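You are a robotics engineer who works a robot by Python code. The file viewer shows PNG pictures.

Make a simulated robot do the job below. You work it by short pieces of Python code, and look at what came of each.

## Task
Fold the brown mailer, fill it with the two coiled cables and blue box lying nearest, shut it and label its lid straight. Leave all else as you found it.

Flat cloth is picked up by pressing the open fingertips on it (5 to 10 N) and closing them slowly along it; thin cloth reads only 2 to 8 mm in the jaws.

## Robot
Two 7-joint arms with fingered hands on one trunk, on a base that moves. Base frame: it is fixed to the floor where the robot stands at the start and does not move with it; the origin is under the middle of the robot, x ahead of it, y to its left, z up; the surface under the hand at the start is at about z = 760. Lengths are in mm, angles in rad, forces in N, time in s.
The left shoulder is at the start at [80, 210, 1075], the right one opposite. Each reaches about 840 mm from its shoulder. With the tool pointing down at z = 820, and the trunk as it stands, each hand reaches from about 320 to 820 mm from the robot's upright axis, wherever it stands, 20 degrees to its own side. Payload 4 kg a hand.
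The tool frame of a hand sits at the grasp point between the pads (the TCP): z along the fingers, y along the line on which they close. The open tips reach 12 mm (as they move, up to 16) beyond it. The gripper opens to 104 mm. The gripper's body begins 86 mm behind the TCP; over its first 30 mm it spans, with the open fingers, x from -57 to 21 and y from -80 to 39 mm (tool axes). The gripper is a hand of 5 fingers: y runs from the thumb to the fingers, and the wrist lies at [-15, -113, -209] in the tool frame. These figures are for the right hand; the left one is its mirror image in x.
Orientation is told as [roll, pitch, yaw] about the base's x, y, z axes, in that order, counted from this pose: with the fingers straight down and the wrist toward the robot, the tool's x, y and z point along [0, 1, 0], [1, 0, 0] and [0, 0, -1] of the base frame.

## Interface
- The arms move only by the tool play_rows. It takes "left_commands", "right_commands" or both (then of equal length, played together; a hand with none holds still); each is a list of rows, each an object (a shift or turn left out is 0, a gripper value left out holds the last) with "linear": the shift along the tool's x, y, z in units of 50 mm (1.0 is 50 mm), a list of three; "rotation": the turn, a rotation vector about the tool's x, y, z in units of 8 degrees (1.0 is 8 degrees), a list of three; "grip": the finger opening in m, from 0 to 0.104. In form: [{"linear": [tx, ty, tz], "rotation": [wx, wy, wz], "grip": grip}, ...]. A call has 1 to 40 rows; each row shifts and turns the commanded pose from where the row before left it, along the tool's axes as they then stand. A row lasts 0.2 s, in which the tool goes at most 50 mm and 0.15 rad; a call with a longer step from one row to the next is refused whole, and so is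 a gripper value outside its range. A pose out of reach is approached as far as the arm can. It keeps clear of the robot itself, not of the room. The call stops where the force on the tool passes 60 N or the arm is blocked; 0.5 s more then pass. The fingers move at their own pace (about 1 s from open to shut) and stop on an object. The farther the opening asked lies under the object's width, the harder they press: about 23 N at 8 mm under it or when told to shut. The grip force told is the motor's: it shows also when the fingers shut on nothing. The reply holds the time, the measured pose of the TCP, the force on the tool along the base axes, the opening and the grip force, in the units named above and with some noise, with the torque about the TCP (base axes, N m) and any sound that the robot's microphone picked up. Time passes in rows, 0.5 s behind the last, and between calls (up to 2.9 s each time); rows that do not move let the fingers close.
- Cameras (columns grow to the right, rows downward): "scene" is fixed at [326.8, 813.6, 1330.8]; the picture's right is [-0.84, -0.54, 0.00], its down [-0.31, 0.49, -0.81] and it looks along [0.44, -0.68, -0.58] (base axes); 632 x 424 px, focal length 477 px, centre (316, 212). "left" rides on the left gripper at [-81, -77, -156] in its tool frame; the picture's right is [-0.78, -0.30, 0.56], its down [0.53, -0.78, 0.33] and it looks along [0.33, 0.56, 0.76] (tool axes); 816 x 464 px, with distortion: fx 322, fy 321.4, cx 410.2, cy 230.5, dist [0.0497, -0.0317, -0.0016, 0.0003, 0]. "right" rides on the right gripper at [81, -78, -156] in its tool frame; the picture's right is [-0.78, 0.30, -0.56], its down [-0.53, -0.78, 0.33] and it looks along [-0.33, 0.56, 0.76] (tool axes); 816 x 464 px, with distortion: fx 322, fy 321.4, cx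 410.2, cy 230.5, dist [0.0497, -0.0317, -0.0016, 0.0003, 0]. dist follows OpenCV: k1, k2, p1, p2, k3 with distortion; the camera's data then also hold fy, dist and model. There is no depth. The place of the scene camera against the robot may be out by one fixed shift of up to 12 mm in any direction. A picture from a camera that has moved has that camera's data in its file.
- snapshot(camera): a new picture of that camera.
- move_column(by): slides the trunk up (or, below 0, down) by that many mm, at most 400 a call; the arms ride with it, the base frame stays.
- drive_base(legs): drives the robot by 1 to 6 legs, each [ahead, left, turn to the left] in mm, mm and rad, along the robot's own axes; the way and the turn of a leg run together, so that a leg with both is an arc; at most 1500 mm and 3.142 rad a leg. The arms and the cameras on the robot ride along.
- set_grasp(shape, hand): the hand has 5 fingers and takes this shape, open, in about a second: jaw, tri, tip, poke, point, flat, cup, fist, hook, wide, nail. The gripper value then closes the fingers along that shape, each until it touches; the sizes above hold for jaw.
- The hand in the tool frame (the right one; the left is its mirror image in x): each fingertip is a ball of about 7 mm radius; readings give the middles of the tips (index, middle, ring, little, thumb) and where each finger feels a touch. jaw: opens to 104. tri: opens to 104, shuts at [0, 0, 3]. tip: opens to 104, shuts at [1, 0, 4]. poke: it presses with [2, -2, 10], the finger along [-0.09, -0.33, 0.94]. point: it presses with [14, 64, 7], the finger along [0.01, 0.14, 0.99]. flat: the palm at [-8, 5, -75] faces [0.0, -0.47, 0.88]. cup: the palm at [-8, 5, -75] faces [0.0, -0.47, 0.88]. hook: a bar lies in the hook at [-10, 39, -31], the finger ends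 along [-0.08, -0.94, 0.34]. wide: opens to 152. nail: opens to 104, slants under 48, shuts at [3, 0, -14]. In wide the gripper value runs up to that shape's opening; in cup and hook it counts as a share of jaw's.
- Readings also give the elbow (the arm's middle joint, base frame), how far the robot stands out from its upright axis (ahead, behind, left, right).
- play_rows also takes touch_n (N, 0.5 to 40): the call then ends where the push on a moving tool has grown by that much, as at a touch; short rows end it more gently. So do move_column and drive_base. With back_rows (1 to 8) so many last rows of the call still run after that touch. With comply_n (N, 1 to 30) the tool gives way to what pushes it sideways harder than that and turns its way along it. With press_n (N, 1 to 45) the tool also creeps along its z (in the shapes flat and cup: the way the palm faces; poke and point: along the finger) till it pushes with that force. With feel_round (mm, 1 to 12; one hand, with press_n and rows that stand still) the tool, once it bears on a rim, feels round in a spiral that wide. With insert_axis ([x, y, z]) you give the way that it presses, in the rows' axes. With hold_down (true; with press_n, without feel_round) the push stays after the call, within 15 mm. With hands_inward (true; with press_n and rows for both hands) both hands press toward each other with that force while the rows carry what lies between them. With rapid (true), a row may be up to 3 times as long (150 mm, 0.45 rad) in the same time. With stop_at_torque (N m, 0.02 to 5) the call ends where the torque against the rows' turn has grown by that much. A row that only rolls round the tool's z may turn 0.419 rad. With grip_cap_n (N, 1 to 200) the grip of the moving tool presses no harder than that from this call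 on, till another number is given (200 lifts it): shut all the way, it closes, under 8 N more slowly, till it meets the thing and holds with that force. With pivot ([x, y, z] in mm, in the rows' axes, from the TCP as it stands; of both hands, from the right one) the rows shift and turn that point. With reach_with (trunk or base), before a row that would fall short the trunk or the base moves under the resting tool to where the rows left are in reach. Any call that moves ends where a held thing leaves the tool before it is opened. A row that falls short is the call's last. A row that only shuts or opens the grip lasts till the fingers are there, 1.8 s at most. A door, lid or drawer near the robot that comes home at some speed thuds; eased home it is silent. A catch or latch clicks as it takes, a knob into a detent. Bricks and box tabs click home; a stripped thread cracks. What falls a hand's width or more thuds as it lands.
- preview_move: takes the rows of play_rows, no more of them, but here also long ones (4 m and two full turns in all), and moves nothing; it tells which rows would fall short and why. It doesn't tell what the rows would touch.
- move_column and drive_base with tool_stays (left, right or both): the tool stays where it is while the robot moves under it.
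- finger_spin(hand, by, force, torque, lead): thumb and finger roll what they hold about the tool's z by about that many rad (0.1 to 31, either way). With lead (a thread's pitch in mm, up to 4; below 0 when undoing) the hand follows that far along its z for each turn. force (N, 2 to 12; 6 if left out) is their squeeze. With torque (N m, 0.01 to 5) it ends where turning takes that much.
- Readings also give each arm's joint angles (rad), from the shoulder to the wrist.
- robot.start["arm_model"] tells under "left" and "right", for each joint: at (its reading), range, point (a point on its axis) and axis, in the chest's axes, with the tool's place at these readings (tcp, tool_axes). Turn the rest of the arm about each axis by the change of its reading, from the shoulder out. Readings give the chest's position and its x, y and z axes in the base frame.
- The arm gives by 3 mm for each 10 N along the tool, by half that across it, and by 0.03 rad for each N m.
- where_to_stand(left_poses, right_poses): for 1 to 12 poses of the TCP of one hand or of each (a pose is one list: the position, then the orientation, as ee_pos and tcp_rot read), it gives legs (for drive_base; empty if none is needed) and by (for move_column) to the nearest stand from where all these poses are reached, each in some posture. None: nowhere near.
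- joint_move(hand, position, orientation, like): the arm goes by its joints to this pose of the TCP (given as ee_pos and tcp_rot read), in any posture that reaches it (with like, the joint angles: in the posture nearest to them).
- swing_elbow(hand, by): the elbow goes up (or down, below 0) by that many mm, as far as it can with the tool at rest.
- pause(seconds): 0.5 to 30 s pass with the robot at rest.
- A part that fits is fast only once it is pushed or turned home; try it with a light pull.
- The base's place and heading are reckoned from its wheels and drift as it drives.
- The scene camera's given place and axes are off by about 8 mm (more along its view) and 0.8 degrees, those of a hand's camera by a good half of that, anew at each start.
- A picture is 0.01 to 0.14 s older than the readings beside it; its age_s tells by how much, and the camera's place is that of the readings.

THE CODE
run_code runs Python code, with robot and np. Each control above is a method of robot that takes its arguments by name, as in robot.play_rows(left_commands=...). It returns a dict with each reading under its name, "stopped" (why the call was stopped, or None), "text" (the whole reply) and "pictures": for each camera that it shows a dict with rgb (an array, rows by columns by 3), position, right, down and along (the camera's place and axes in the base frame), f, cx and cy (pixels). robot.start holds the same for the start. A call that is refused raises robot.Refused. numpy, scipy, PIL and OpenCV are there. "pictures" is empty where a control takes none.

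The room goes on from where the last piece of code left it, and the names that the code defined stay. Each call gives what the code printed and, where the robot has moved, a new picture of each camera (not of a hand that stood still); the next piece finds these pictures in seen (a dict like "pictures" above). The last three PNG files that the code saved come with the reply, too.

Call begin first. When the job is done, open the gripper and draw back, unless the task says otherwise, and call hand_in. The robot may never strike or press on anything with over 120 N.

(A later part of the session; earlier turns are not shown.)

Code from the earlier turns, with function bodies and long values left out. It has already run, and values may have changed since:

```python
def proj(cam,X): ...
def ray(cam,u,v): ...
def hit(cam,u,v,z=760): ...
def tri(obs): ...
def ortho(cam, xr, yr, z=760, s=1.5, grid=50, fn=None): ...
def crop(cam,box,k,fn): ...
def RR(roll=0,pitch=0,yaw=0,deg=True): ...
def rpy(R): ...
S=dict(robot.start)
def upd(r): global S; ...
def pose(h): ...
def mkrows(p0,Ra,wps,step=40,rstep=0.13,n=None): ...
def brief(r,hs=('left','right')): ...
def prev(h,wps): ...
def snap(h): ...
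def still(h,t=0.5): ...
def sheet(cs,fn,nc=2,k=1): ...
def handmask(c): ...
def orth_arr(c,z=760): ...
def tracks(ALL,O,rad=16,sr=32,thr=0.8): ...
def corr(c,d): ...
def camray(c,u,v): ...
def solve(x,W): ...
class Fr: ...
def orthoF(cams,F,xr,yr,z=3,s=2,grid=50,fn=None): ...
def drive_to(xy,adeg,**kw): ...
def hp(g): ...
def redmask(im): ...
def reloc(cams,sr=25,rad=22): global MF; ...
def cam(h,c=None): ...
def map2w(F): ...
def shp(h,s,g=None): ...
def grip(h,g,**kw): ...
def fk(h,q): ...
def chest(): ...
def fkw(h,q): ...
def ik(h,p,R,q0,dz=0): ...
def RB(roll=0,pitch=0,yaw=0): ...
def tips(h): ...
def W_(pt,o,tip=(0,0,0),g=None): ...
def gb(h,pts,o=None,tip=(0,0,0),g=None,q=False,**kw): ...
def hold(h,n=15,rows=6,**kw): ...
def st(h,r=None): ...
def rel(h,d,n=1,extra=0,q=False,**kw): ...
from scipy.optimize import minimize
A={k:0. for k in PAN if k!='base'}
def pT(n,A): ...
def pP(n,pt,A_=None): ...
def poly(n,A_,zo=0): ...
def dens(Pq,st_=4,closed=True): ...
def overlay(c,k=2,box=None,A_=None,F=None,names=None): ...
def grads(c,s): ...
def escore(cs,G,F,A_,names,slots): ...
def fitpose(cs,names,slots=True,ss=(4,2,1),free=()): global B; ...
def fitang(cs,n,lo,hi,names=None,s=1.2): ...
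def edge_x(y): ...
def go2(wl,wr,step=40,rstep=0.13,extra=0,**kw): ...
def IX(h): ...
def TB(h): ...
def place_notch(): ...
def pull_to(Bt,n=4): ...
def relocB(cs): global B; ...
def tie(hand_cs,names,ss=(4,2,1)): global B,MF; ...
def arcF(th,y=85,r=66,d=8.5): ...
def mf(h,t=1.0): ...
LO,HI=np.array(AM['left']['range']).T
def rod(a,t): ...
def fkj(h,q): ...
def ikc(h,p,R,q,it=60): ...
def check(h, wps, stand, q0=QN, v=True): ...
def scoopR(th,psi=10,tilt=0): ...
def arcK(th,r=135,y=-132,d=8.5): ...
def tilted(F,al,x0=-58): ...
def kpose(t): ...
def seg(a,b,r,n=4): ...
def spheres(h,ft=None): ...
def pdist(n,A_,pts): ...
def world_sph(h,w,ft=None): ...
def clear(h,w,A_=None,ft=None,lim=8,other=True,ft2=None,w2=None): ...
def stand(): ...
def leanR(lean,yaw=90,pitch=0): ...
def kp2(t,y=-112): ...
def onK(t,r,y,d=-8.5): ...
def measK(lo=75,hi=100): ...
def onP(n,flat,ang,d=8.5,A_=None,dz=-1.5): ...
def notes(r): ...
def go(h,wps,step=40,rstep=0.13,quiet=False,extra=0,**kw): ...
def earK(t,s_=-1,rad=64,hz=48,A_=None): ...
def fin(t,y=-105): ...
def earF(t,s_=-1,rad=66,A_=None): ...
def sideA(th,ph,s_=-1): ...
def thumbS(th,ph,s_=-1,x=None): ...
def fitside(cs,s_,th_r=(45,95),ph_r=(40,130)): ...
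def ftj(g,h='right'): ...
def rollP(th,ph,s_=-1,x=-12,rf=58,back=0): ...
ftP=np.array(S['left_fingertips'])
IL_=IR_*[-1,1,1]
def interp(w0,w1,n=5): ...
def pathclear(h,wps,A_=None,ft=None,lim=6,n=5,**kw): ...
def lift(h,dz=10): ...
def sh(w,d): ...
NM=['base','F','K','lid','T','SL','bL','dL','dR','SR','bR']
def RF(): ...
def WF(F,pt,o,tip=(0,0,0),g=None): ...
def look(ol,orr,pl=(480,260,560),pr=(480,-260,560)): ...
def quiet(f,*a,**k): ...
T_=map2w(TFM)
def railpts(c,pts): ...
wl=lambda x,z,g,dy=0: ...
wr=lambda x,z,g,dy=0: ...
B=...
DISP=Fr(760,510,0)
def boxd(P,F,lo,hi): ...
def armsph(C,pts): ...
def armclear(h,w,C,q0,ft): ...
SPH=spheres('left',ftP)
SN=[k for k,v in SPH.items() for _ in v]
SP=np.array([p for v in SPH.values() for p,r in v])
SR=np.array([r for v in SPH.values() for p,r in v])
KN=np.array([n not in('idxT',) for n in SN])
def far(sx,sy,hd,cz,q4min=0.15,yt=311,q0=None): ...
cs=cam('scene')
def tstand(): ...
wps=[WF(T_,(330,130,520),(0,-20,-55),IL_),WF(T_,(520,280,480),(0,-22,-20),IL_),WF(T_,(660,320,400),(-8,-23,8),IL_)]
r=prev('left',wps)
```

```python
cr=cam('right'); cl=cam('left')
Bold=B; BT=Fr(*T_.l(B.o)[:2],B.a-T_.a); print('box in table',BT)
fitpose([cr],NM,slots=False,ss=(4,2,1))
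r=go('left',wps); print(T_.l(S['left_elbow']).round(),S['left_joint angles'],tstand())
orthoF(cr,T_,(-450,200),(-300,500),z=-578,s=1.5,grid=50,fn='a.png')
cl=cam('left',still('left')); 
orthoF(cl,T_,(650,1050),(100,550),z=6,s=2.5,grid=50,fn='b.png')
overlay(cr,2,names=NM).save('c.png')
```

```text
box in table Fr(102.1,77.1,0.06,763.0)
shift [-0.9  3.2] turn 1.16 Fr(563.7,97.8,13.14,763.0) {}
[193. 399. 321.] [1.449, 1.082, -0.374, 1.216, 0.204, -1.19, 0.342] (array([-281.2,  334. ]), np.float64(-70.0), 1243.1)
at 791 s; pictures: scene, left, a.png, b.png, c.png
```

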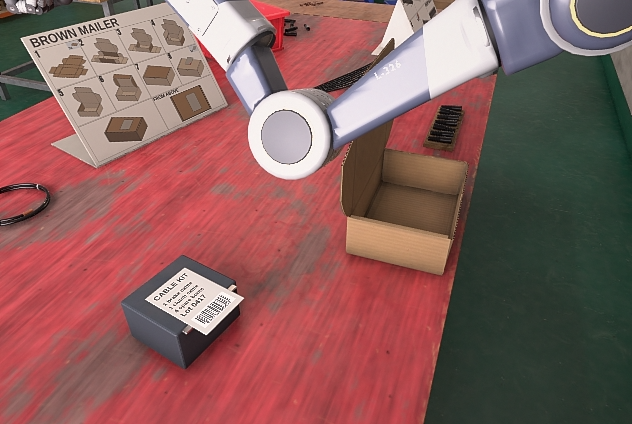

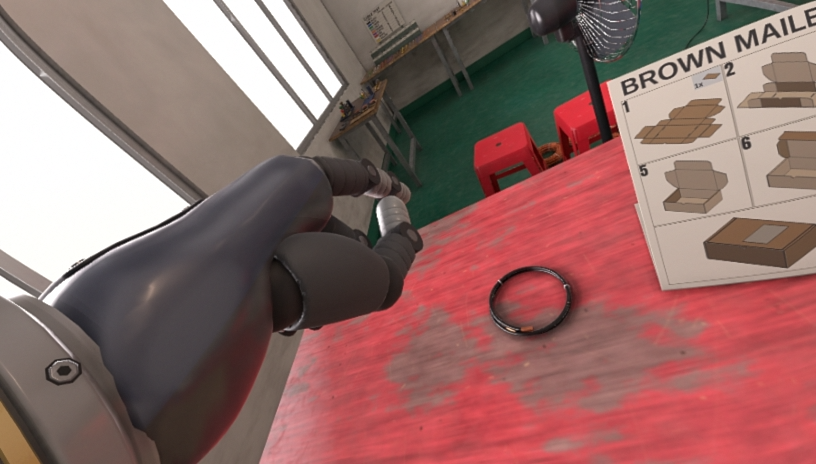

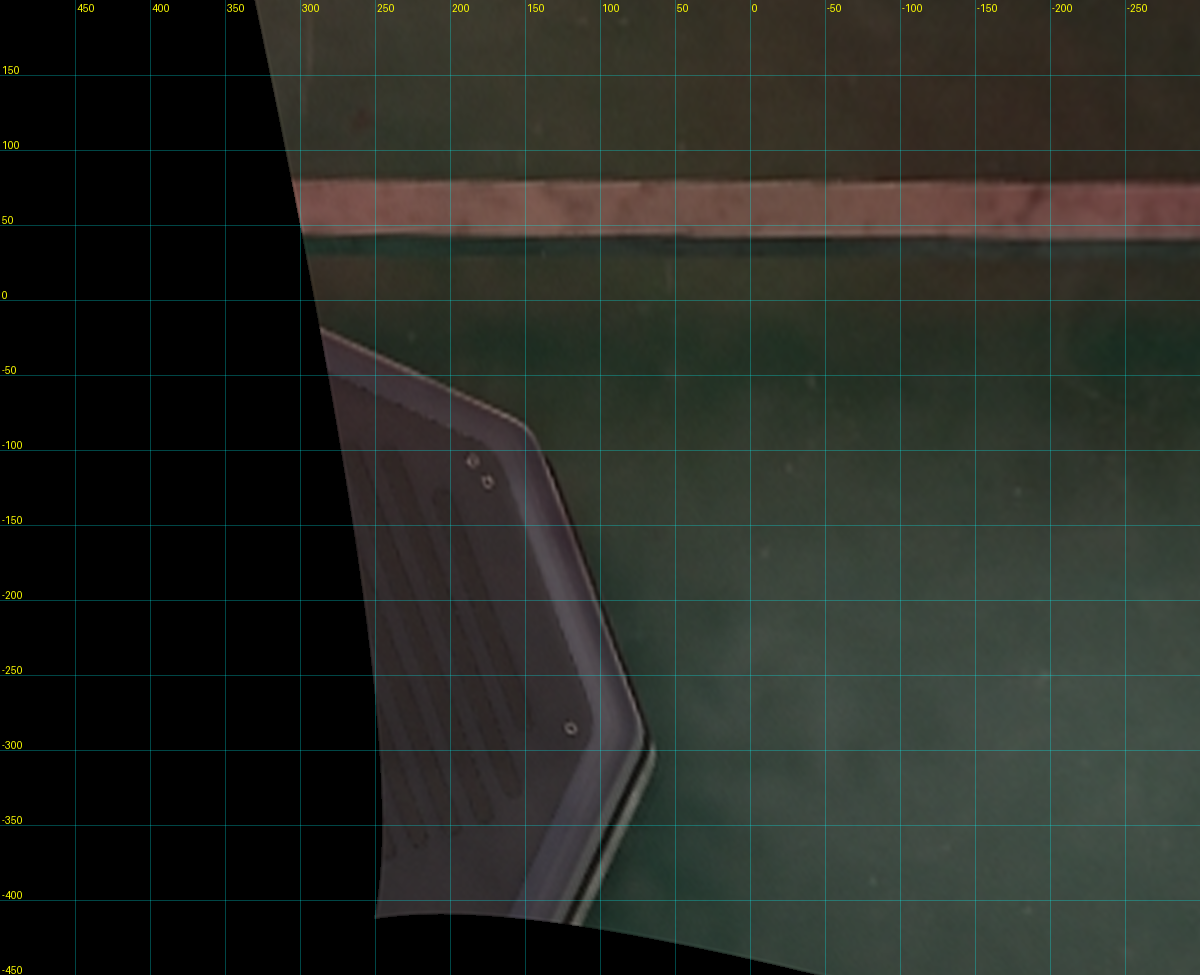

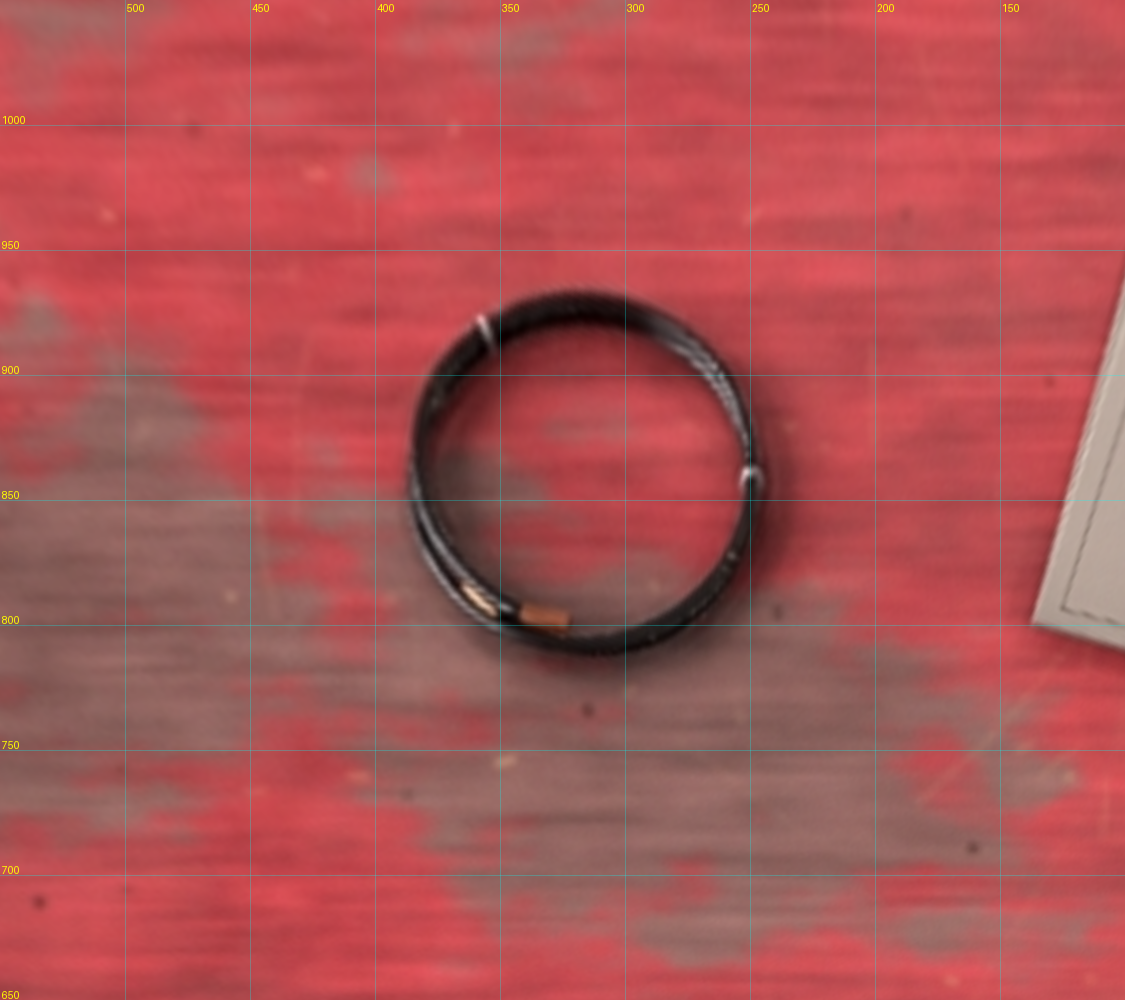

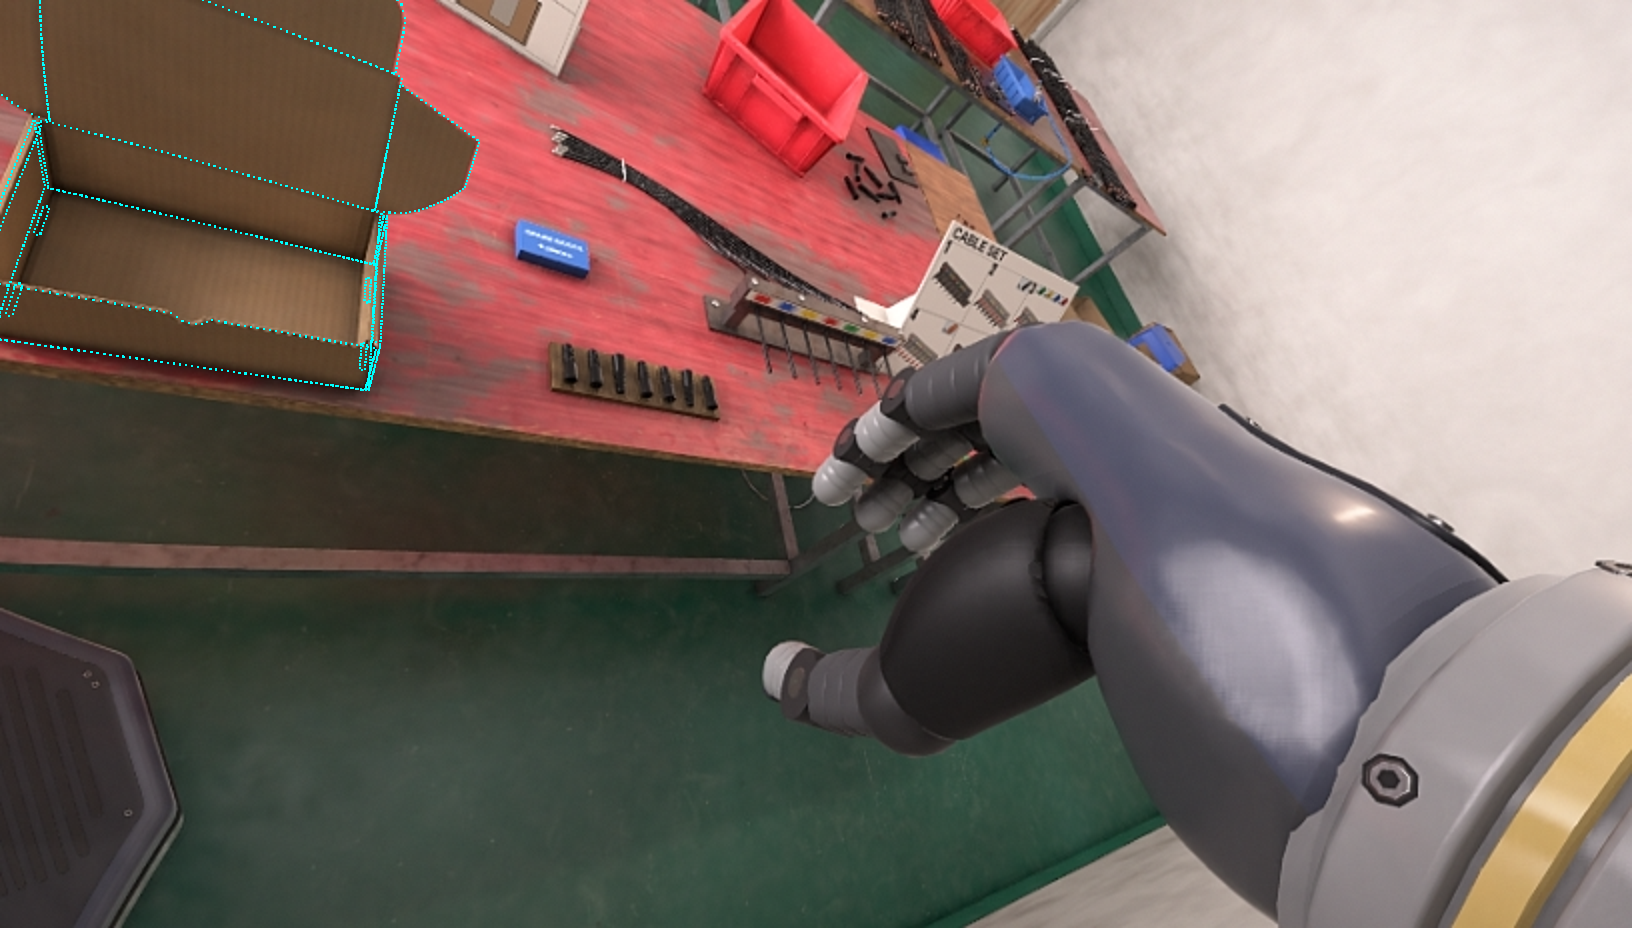

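```python
B=Fr(Bold.o[0],Bold.o[1],Bold.a)
r=upd(robot.swing_elbow(hand='left',by=190)); print(r['stopped'],T_.l(S['left_elbow']).round(),S['left_joint angles']); notes(r)
drive_to(T_.w([-246,335,0])[:2],T_.a-70)
print(tstand(),T_.l(S['left_elbow']).round(),T_.l(S['left_ee_pos']).round())
r=upd(robot.move_column(by=-160)); print(tstand(),r['stopped'],T_.l(S['left_elbow']).round(),T_.l(S['left_ee_pos']).round(),T_.l(S['right_ee_pos']).round())
cr=cam('right'); orthoF(cr,T_,(-450,200),(-300,500),z=-578,s=1.5,grid=50,fn='a.png')
```

```text
None [174. 527. 518.] [1.848, 1.67, -1.585, 1.22, 0.899, -0.787, 1.077]
[174.0, 273.8, -1.012] None
(array([-243.8,  333. ]), np.float64(-69.9), 1249.3) [212. 524. 514.] [641. 323. 372.]
(array([-244. ,  333.1]), np.float64(-69.9), 1088.1) None [211. 528. 357.] [638. 323. 215.] [-339. -125.  380.]
at 797 s; pictures: scene, right, left, a.png
```

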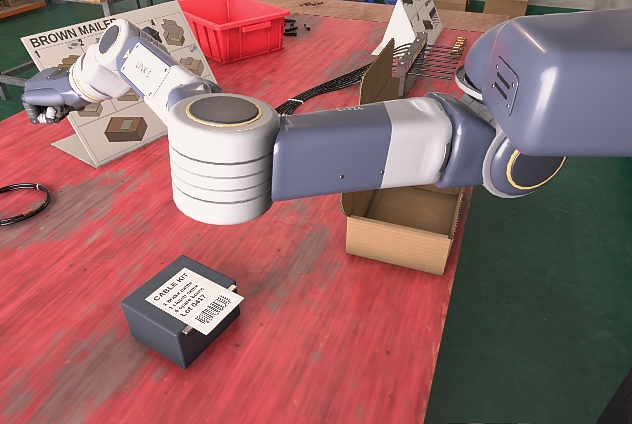

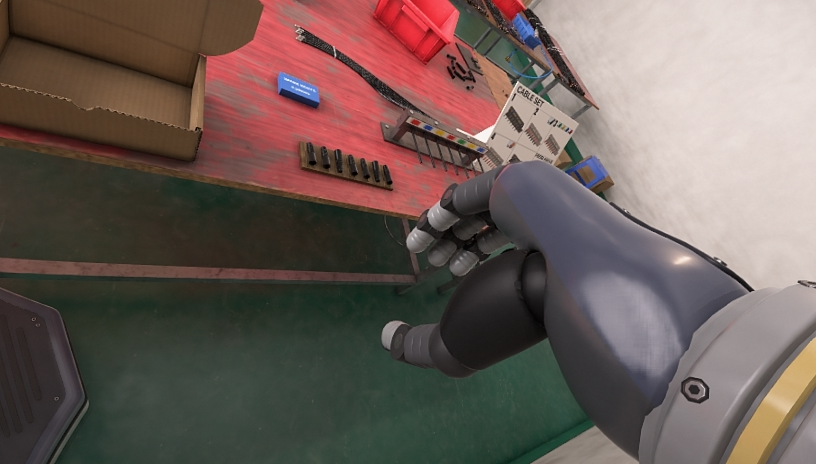

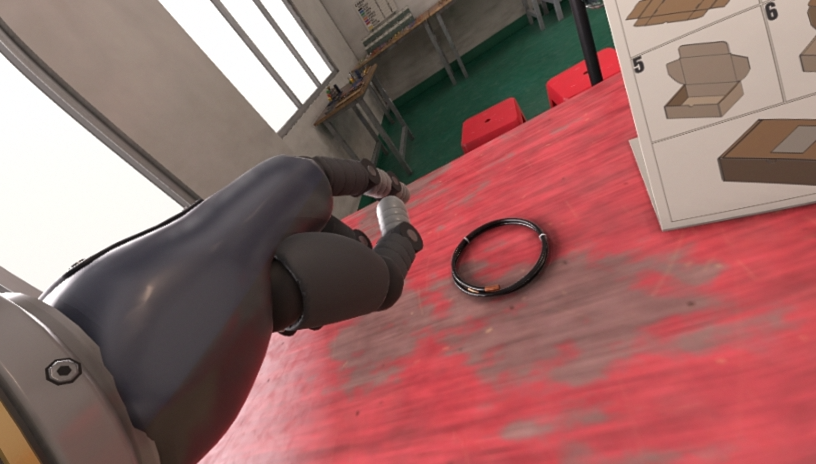

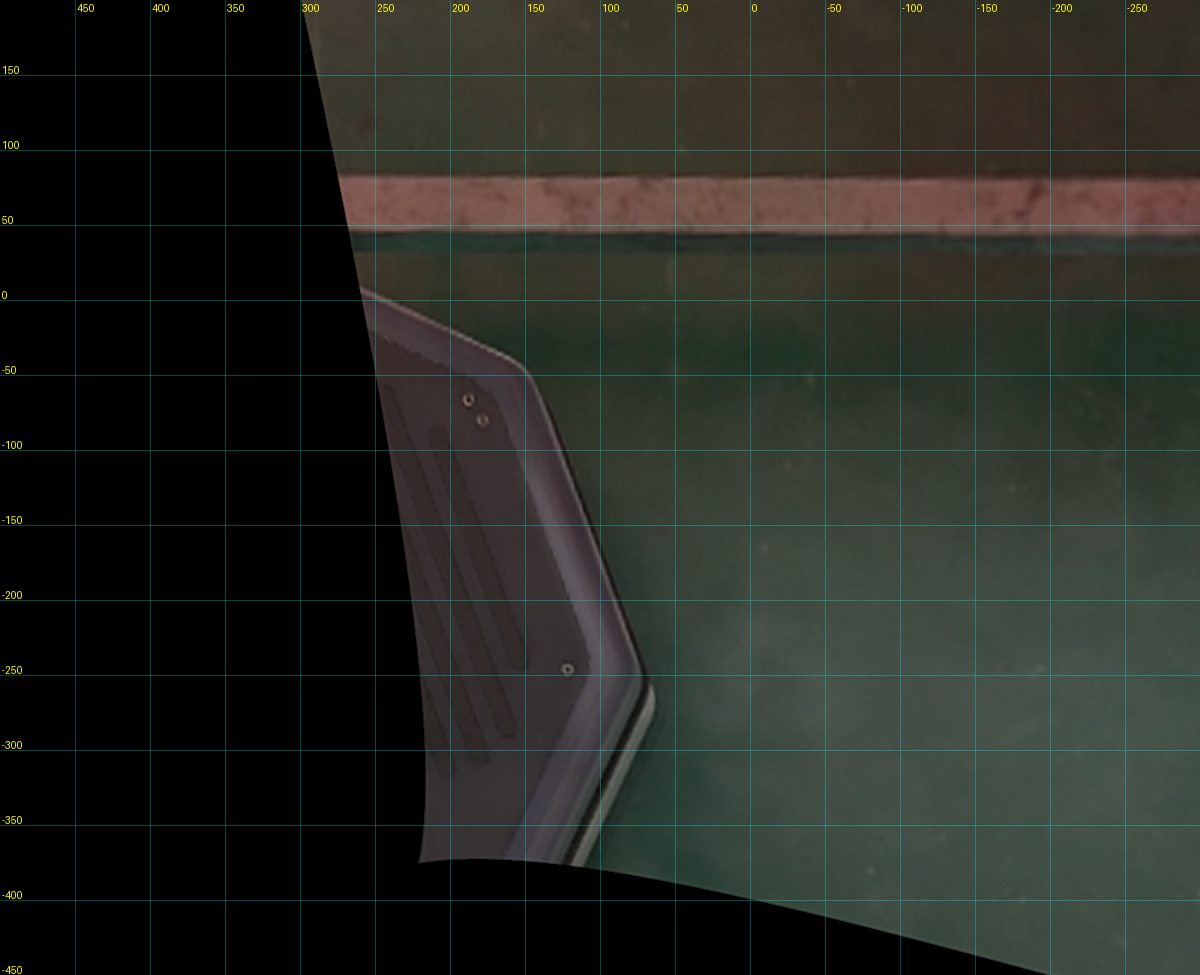

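```python
r=upd(robot.move_column(by=-105)); print(tstand(),r['stopped'],T_.l(S['left_elbow']).round(),T_.l(S['left_ee_pos']).round())
cl=cam('left',still('left')); orthoF(cl,T_,(700,1000),(170,470),z=8,s=3.5,grid=25,fn='a.png')
OH=(-14,-22,15)
for xt in (805,812,818,825):
    print(xt); r=prev('left',[WF(T_,(770,310,70),OH,IL_),WF(T_,(xt,308,40),OH,IL_),WF(T_,(xt,308,9),OH,IL_)])
```

```text
(array([-244. ,  333.1]), np.float64(-69.9), 985.5) None [212. 525. 251.] [638. 324. 110.]
805
every row is in reach
left fingertips at the last pose, as now bent (base frame): [[1204.0, 465.0, 774.0], [1113.0, 460.0, 795.0], [1104.0, 472.0, 795.0], [1097.0, 484.0, 796.0], [1168.0, 449.0, 787.0]]
812
every row is in reach
left fingertips at the last pose, as now bent (base frame): [[1211.0, 466.0, 774.0], [1120.0, 462.0, 795.0], [1110.0, 474.0, 795.0], [1104.0, 486.0, 796.0], [1175.0, 451.0, 788.0]]
818
every row is in reach
left fingertips at the last pose, as now bent (base frame): [[1217.0, 468.0, 774.0], [1126.0, 463.0, 795.0], [1116.0, 475.0, 795.0], [1110.0, 487.0, 796.0], [1181.0, 452.0, 787.0]]
825
every row is in reach
left fingertips at the last pose, as now bent (base frame): [[1224.0, 469.0, 774.0], [1133.0, 465.0, 795.0], [1123.0, 476.0, 795.0], [1117.0, 488.0, 796.0], [1188.0, 454.0, 788.0]]
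at 799 s; pictures: scene, right, left, a.png
```

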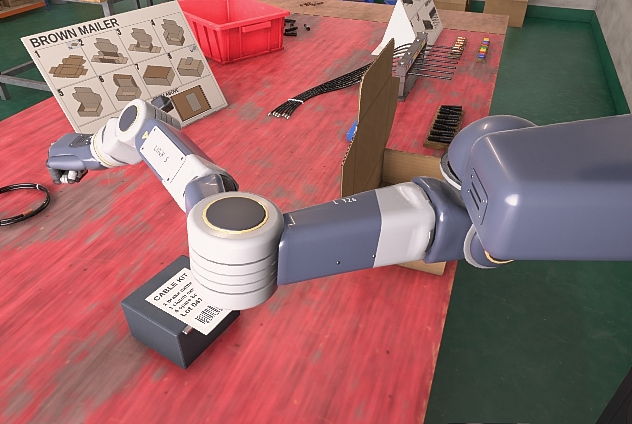

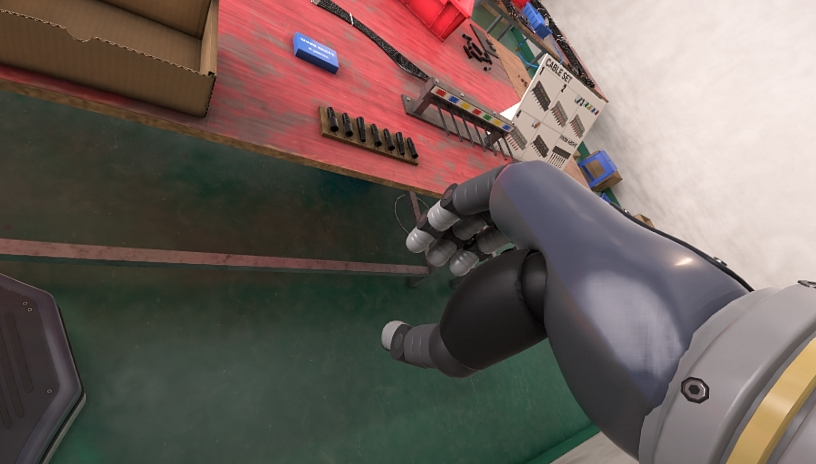

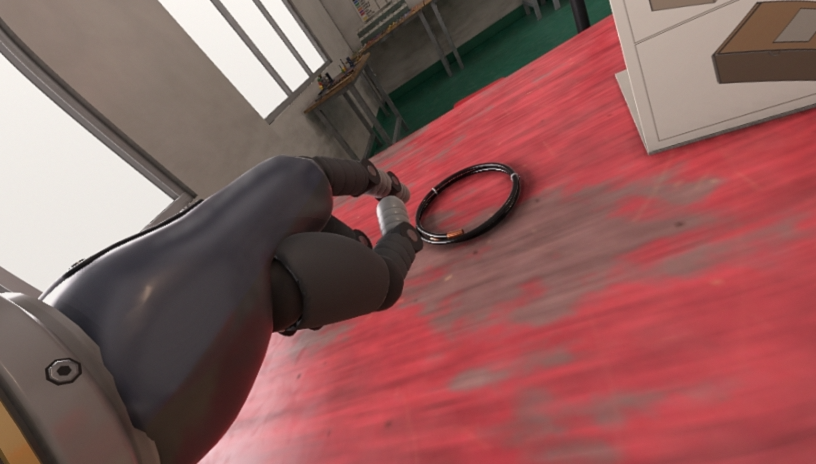

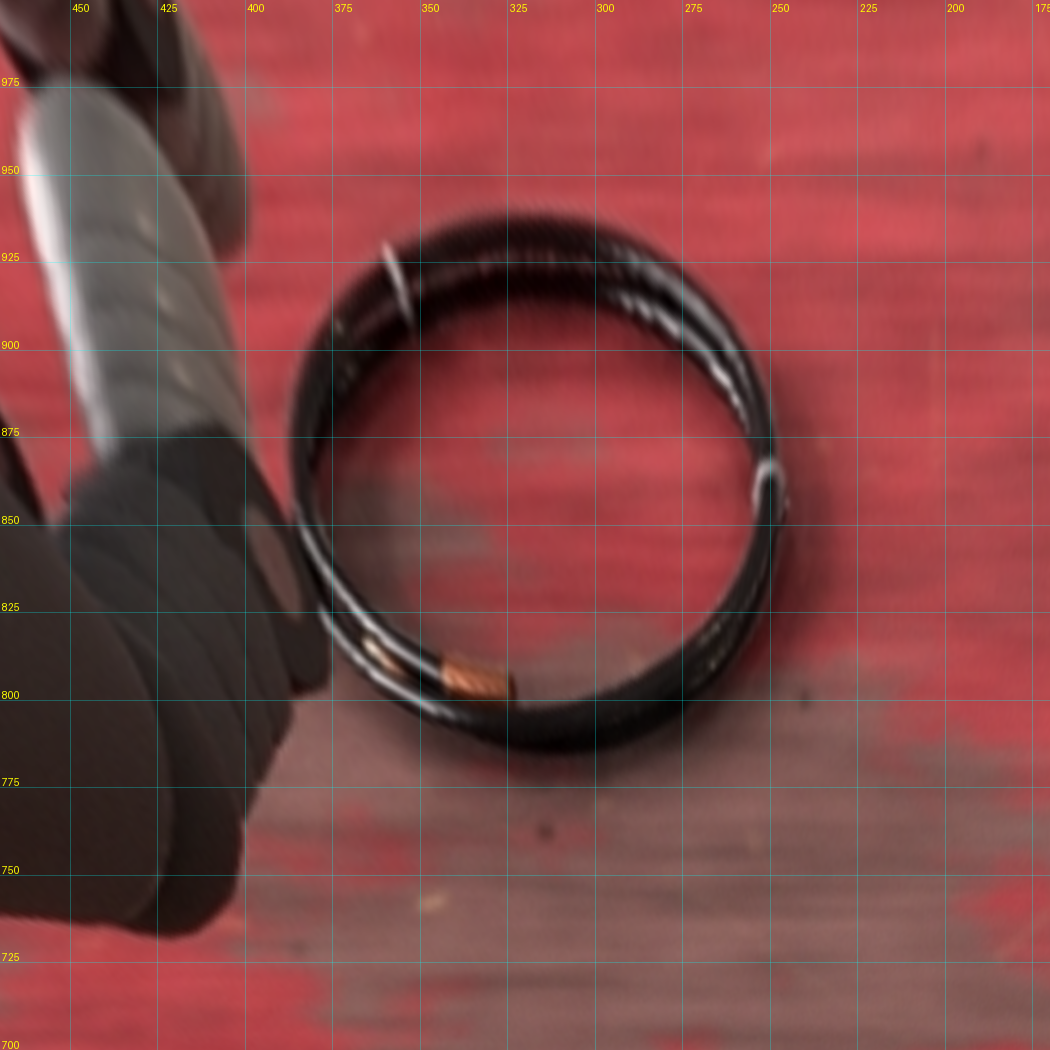

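```python
IL_=np.array(S['left_fingertips'][0]); IL_=np.array([-14,64,-0.5])
def tl(h='left'): 
    p,R=pose(h); print('tip',T_.l(p+R@IX(h)).round(1),'tcp',T_.l(p).round(1),'F',(T_.R.T@np.array(S[h+'_force'])).round(1),'elbow',T_.l(S[h+'_elbow']).round(),np.round(S[h+'_joint angles'],2),S[h+'_grip_width'],S.get(h+'_touch'))
OH=(-12,-20,13)
r=go('left',[WF(T_,(770,310,75),OH,IL_)],step=25); tl()
r=go('left',[WF(T_,(815,310,42),OH,IL_)],step=15); tl()
if T_.l(S['left_elbow'])[2]>150:
    r=go('left',[WF(T_,(815,310,8),OH,IL_)],step=5,touch_n=3); tl(); print(r['stopped'])
    cl=cam('left'); crop(cl,(300,100,620,330),4,'a.png')
```

```text
tip [768.8 307.7  75.4] tcp [709.7 308.4  51.5] F [ 0.5 -0.3 -0.3] elbow [253. 462. 207.] [ 1.58  1.53 -1.57  0.75  0.94 -0.65  0.96] 0.0 [[-5.7, 4.2, 3.7], [10.3, 4.5, 2.6], [28.2, 4.5, 1.6], [43.3, 5.2, -12.6], [-0.5, -4.4, 2.2]]
tip [812.4 309.4  39.2] tcp [753.2 309.6  15.6] F [0.2 1.4 0.5] elbow [274. 388. 185.] [ 1.33  1.46 -1.46  0.24  1.14 -0.5   0.58] 0.0 [[-5.7, 4.2, 3.7], [10.3, 4.5, 2.6], [28.2, 4.5, 1.6], [43.3, 5.2, -12.6], [-0.5, -4.4, 2.2]]
tip [814.1 309.3   6.8] tcp [754.9 310.1 -16.9] F [ 0.7  0.1 -0.6] elbow [275. 369. 173.] [ 1.28  1.41 -1.4   0.13  1.18 -0.43  0.48] 0.0 [[-5.7, 4.2, 3.7], [10.3, 4.5, 2.6], [28.2, 4.5, 1.6], [43.3, 5.2, -12.6], [-0.5, -4.4, 2.2]]
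None
at 805 s; pictures: scene, left, a.png
```

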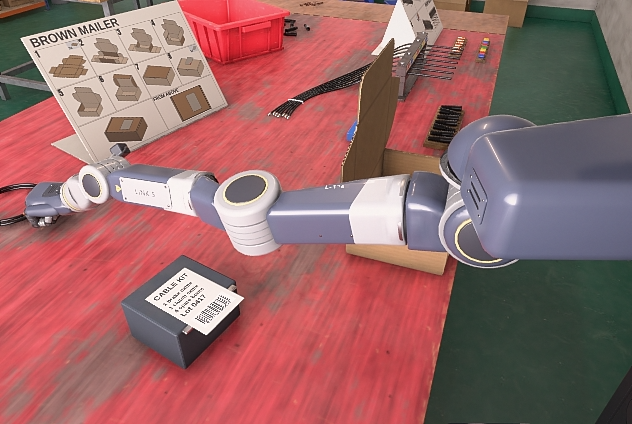

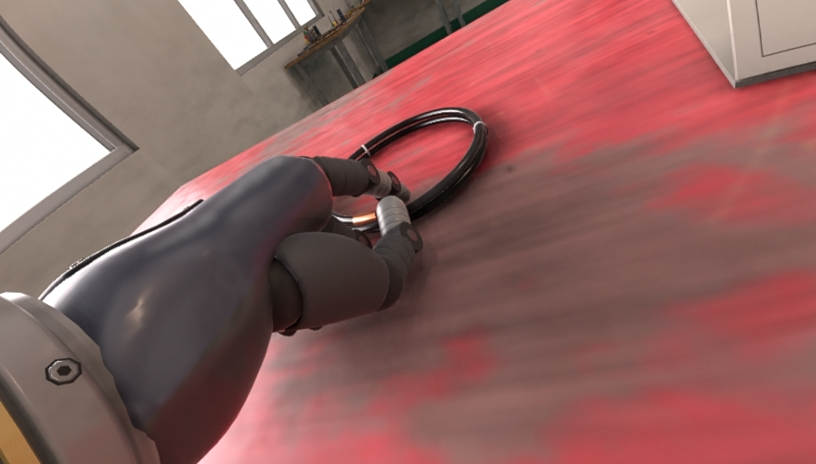

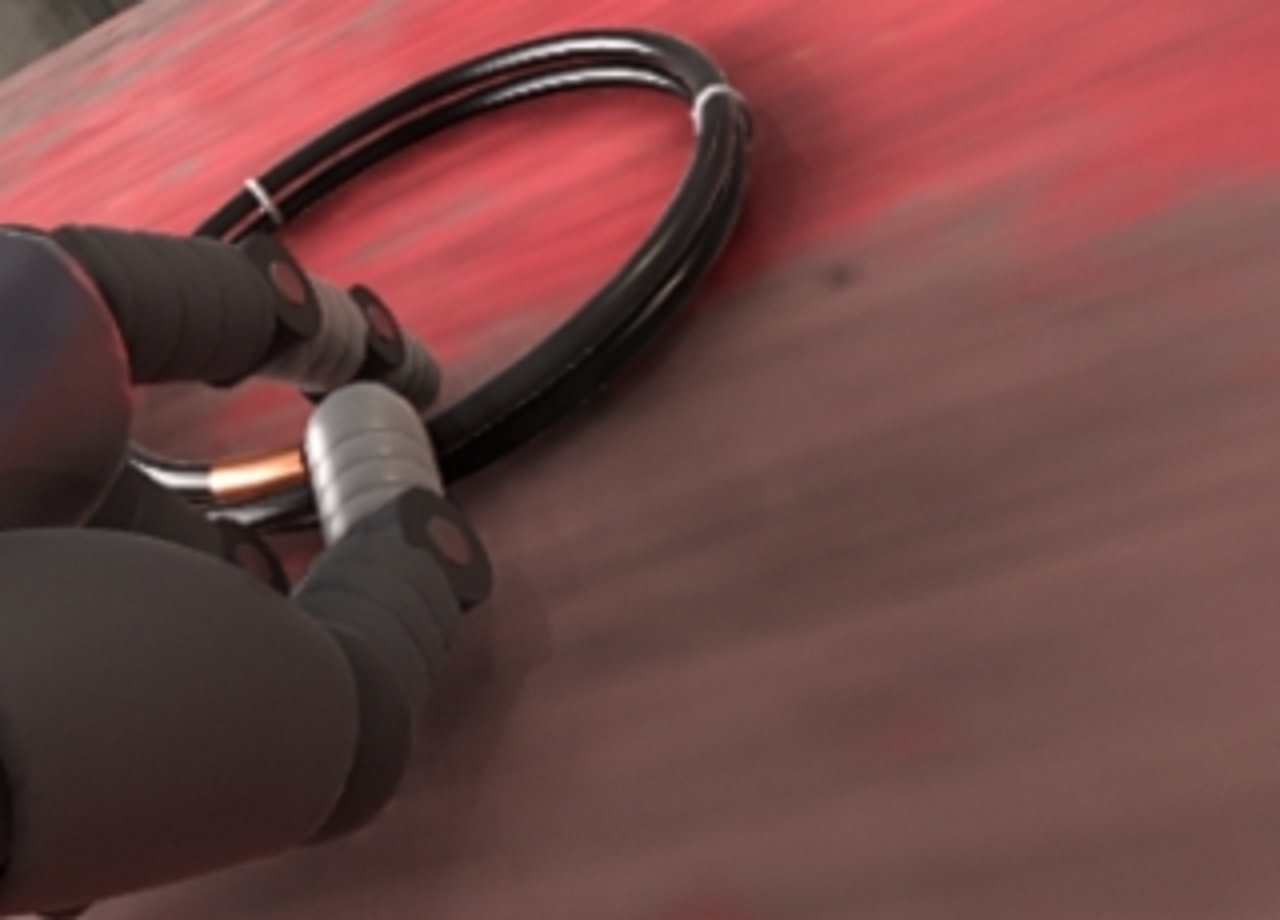

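```python
def tl(h='left',r=None): 
    p,R=pose(h); print('tip',T_.l(p+R@IX(h)).round(1),'tcp',T_.l(p).round(1),'F',(T_.R.T@np.array(S[h+'_force'])).round(1),'elbow',T_.l(S[h+'_elbow']).round(),np.round(S[h+'_joint angles'],2),S[h+'_grip_width'],S[h+'_grip_force'],r.get(h+'_touch') if r else '')
for x,o in [(785,(-10,-14,12)),(745,(-7,-7,8)),(700,(-4,-2,4)),(650,(0,0,0))]:
    r=go('left',[WF(T_,(x,310,7.5),o,IL_)],step=10,rstep=0.05); tl('left',r)
    if T_.l(S['left_elbow'])[2]<160: break
cl=cam('left'); orthoF(cl,T_,(550,950),(150,470),z=8,s=2.5,grid=25,fn='a.png')
```

```text
tip [784.5 310.9   8. ] tcp [722.7 311.9 -10.2] F [0.9 0.5 0.7] elbow [270. 417. 187.] [ 1.43  1.45 -1.53  0.44  1.12 -0.61  0.68] 0.0 0.0 None
tip [743.8 308.7   5.1] tcp [680.4 314.3  -4.5] F [ 0.6 -0.6  0.1] elbow [257. 447. 197.] [ 1.54  1.48 -1.51  0.63  1.18 -0.81  0.6 ] 0.0 0.1 None
tip [697.4 308.7   7.4] tcp [633.8 318.4   3.9] F [ 0.3 -0.2  0.3] elbow [244. 478. 206.] [ 1.66  1.52 -1.53  0.84  1.21 -0.94  0.6 ] 0.0 0.1 None
tip [649.5 309.7   7.9] tcp [586.6 323.7   7.6] F [-0.2  0.9 -0.1] elbow [224. 508. 221.] [ 1.78  1.57 -1.58  1.09  1.2  -1.02  0.64] 0.0 0.0 None
at 810 s; pictures: scene, left, a.png
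```

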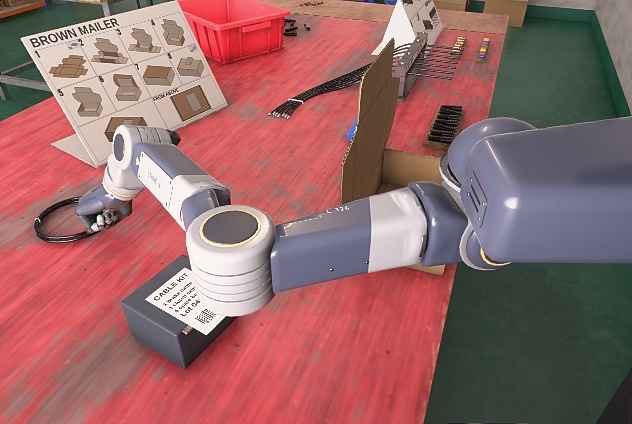

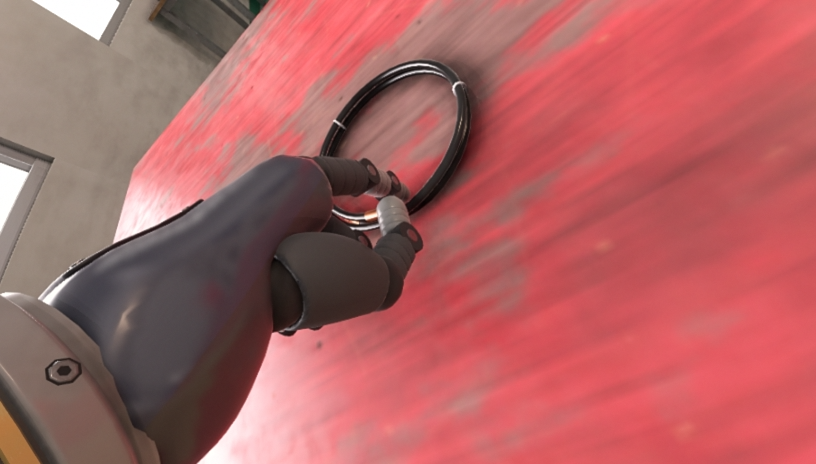

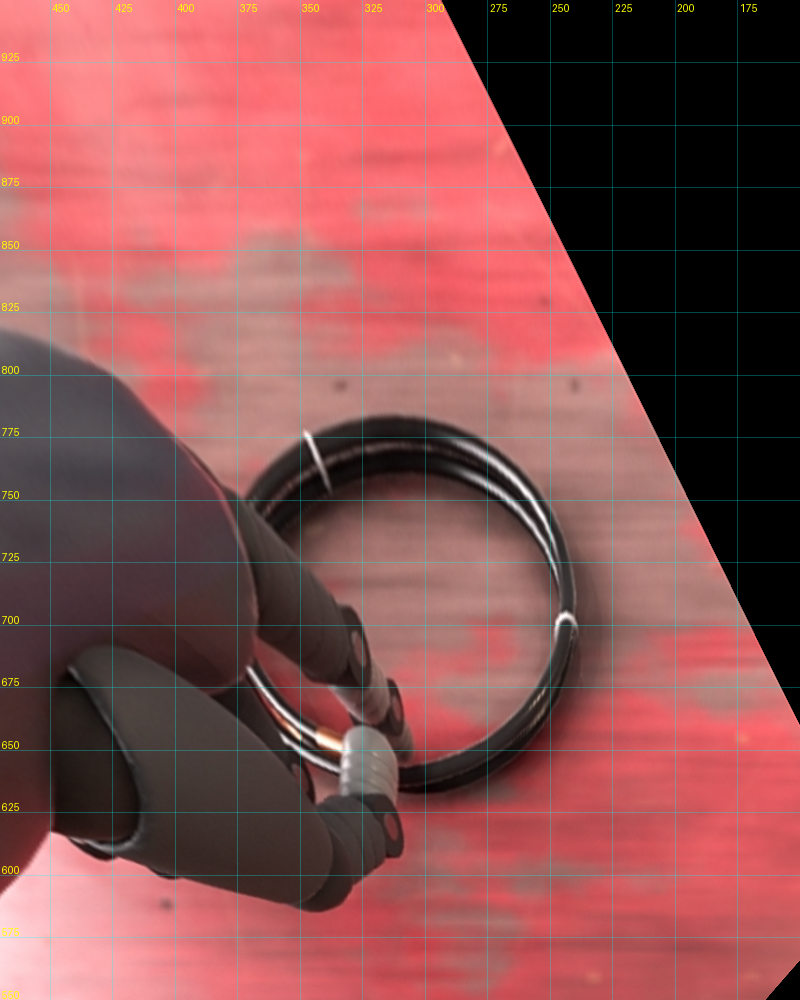

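```python
r=go('left',[WF(T_,(658,310,12),(0,0,0),IL_),WF(T_,(665,310,75),(0,0,0),IL_)],step=20); tl('left',r)
shp('left','jaw',34)
r=go('left',[WF(T_,(625,312,70),(0,0,0))],step=20); tl('left',r)
cl=cam('left',still('left')); orthoF(cl,T_,(590,810),(200,420),z=8,s=4.5,grid=25,fn='a.png')
```

```text
tip [663.3 312.2  75.4] tcp [602.  325.7  75.5] F [ 0.3 -0.5 -0.5] elbow [230. 497. 251.] [ 1.73  1.67 -1.49  0.98  1.3  -1.12  0.53] 0.0 0.1 None
left jaw 34 [[-6.1, 21.9, 4.2], [10.6, 23.7, 4.5], [26.7, 25.2, -0.4], [43.7, 27.2, -11.8], [0.0, -22.6, 1.8]] 34.1
tip [648.7 305.1  64.8] tcp [624.7 311.   69. ] F [0.4 0.6 0. ] elbow [248. 470. 244.] [ 1.62  1.65 -1.49  0.83  1.29 -1.1   0.48] 33.2 0.2 None
at 816 s; pictures: scene, left, a.png
```

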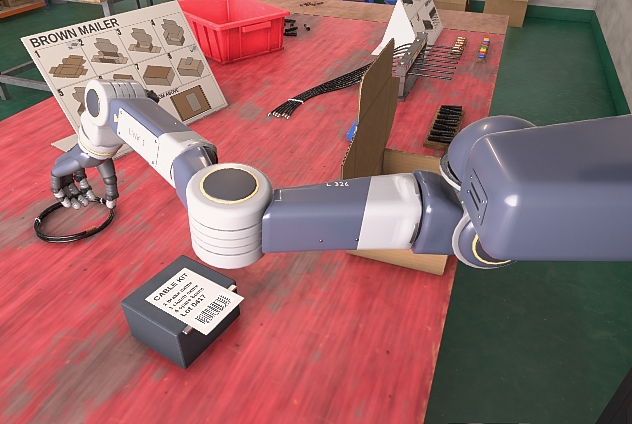

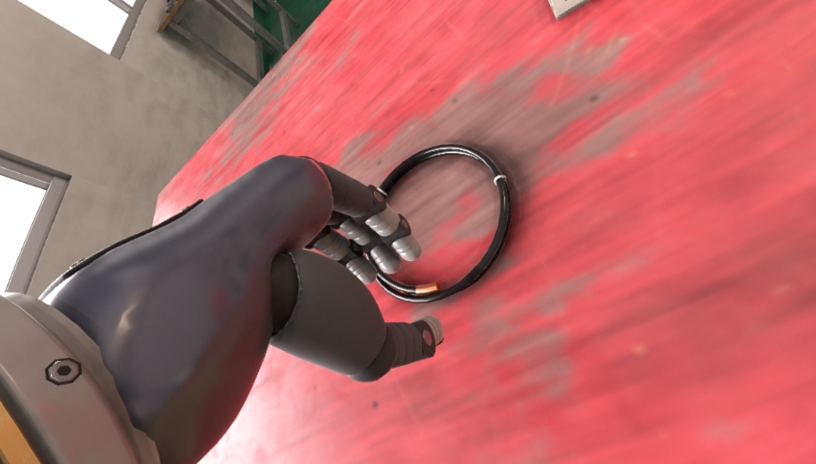

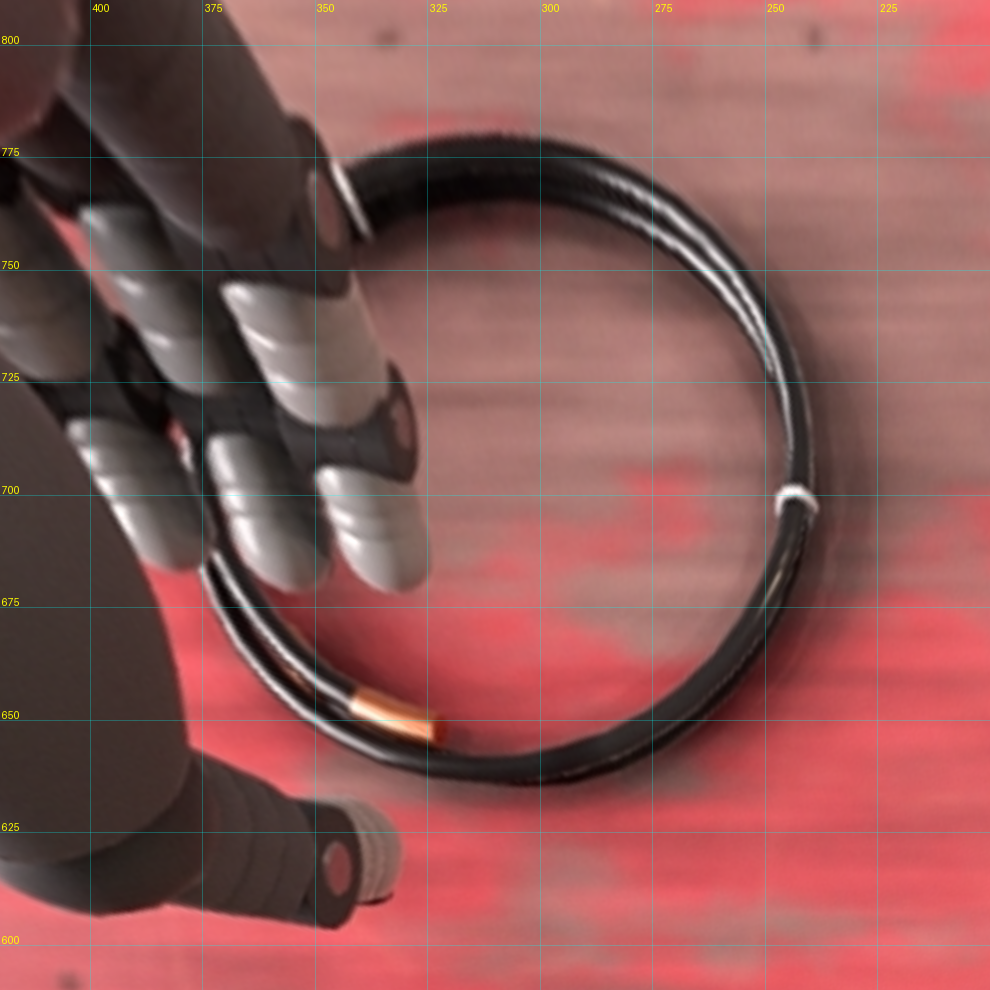

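```python
r=go('left',[WF(T_,(641,303,24),(0,0,0))],step=15); tl('left',r)
r=go('left',[WF(T_,(641,303,3),(0,0,0))],step=4,touch_n=3); tl('left',r)
p=T_.l(pose('left')[0])
r=go('left',[WF(T_,(641,303,p[2]+1.5),(0,0,0))]); 
r=grip('left',0); tl('left',r)
r=go('left',[WF(T_,(638,303,55),(0,0,0))],step=8); tl('left',r)
cl=cam('left',still('left')); crop(cl,(280,80,620,400),3,'a.png')
```

```text
tip [665.7 296.7  18.9] tcp [641.8 302.7  23.2] F [ 0.3 -0.1 -0.1] elbow [256. 451. 224.] [ 1.55  1.56 -1.51  0.72  1.25 -1.01  0.45] 33.2 0.2 None
tip [666.2 296.6   4.2] tcp [642.3 302.5   8.5] F [-0.6 -0.2  0.9] elbow [255. 450. 217.] [ 1.56  1.53 -1.51  0.72  1.23 -0.99  0.46] 33.2 0.0 [None, [7.0, 22.6, 11.8], None, None, None]
tip [648.6 298.2   6.4] tcp [640.  303.9  10. ] F [0.  0.7 0.4] elbow [253. 455. 214.] [ 1.57  1.53 -1.52  0.75  1.22 -0.99  0.49] 2.0 23.2 [[-7.3, 4.1, 4.1], [11.2, 0.9, 4.4], [29.4, 4.4, 0.5], None, [0.5, -6.4, 3.3]]
tip [648.2 297.2  51. ] tcp [638.  303.3  54.7] F [ 0.7 -0.   0.3] elbow [255. 455. 237.] [ 1.56  1.6  -1.46  0.74  1.25 -1.08  0.45] 1.6 23.4 [[-8.2, 7.3, 4.2], [11.8, 2.1, 3.0], [28.1, 4.0, 0.7], None, [-0.1, -3.8, 3.7]]
at 823 s; pictures: scene, left, a.png
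```

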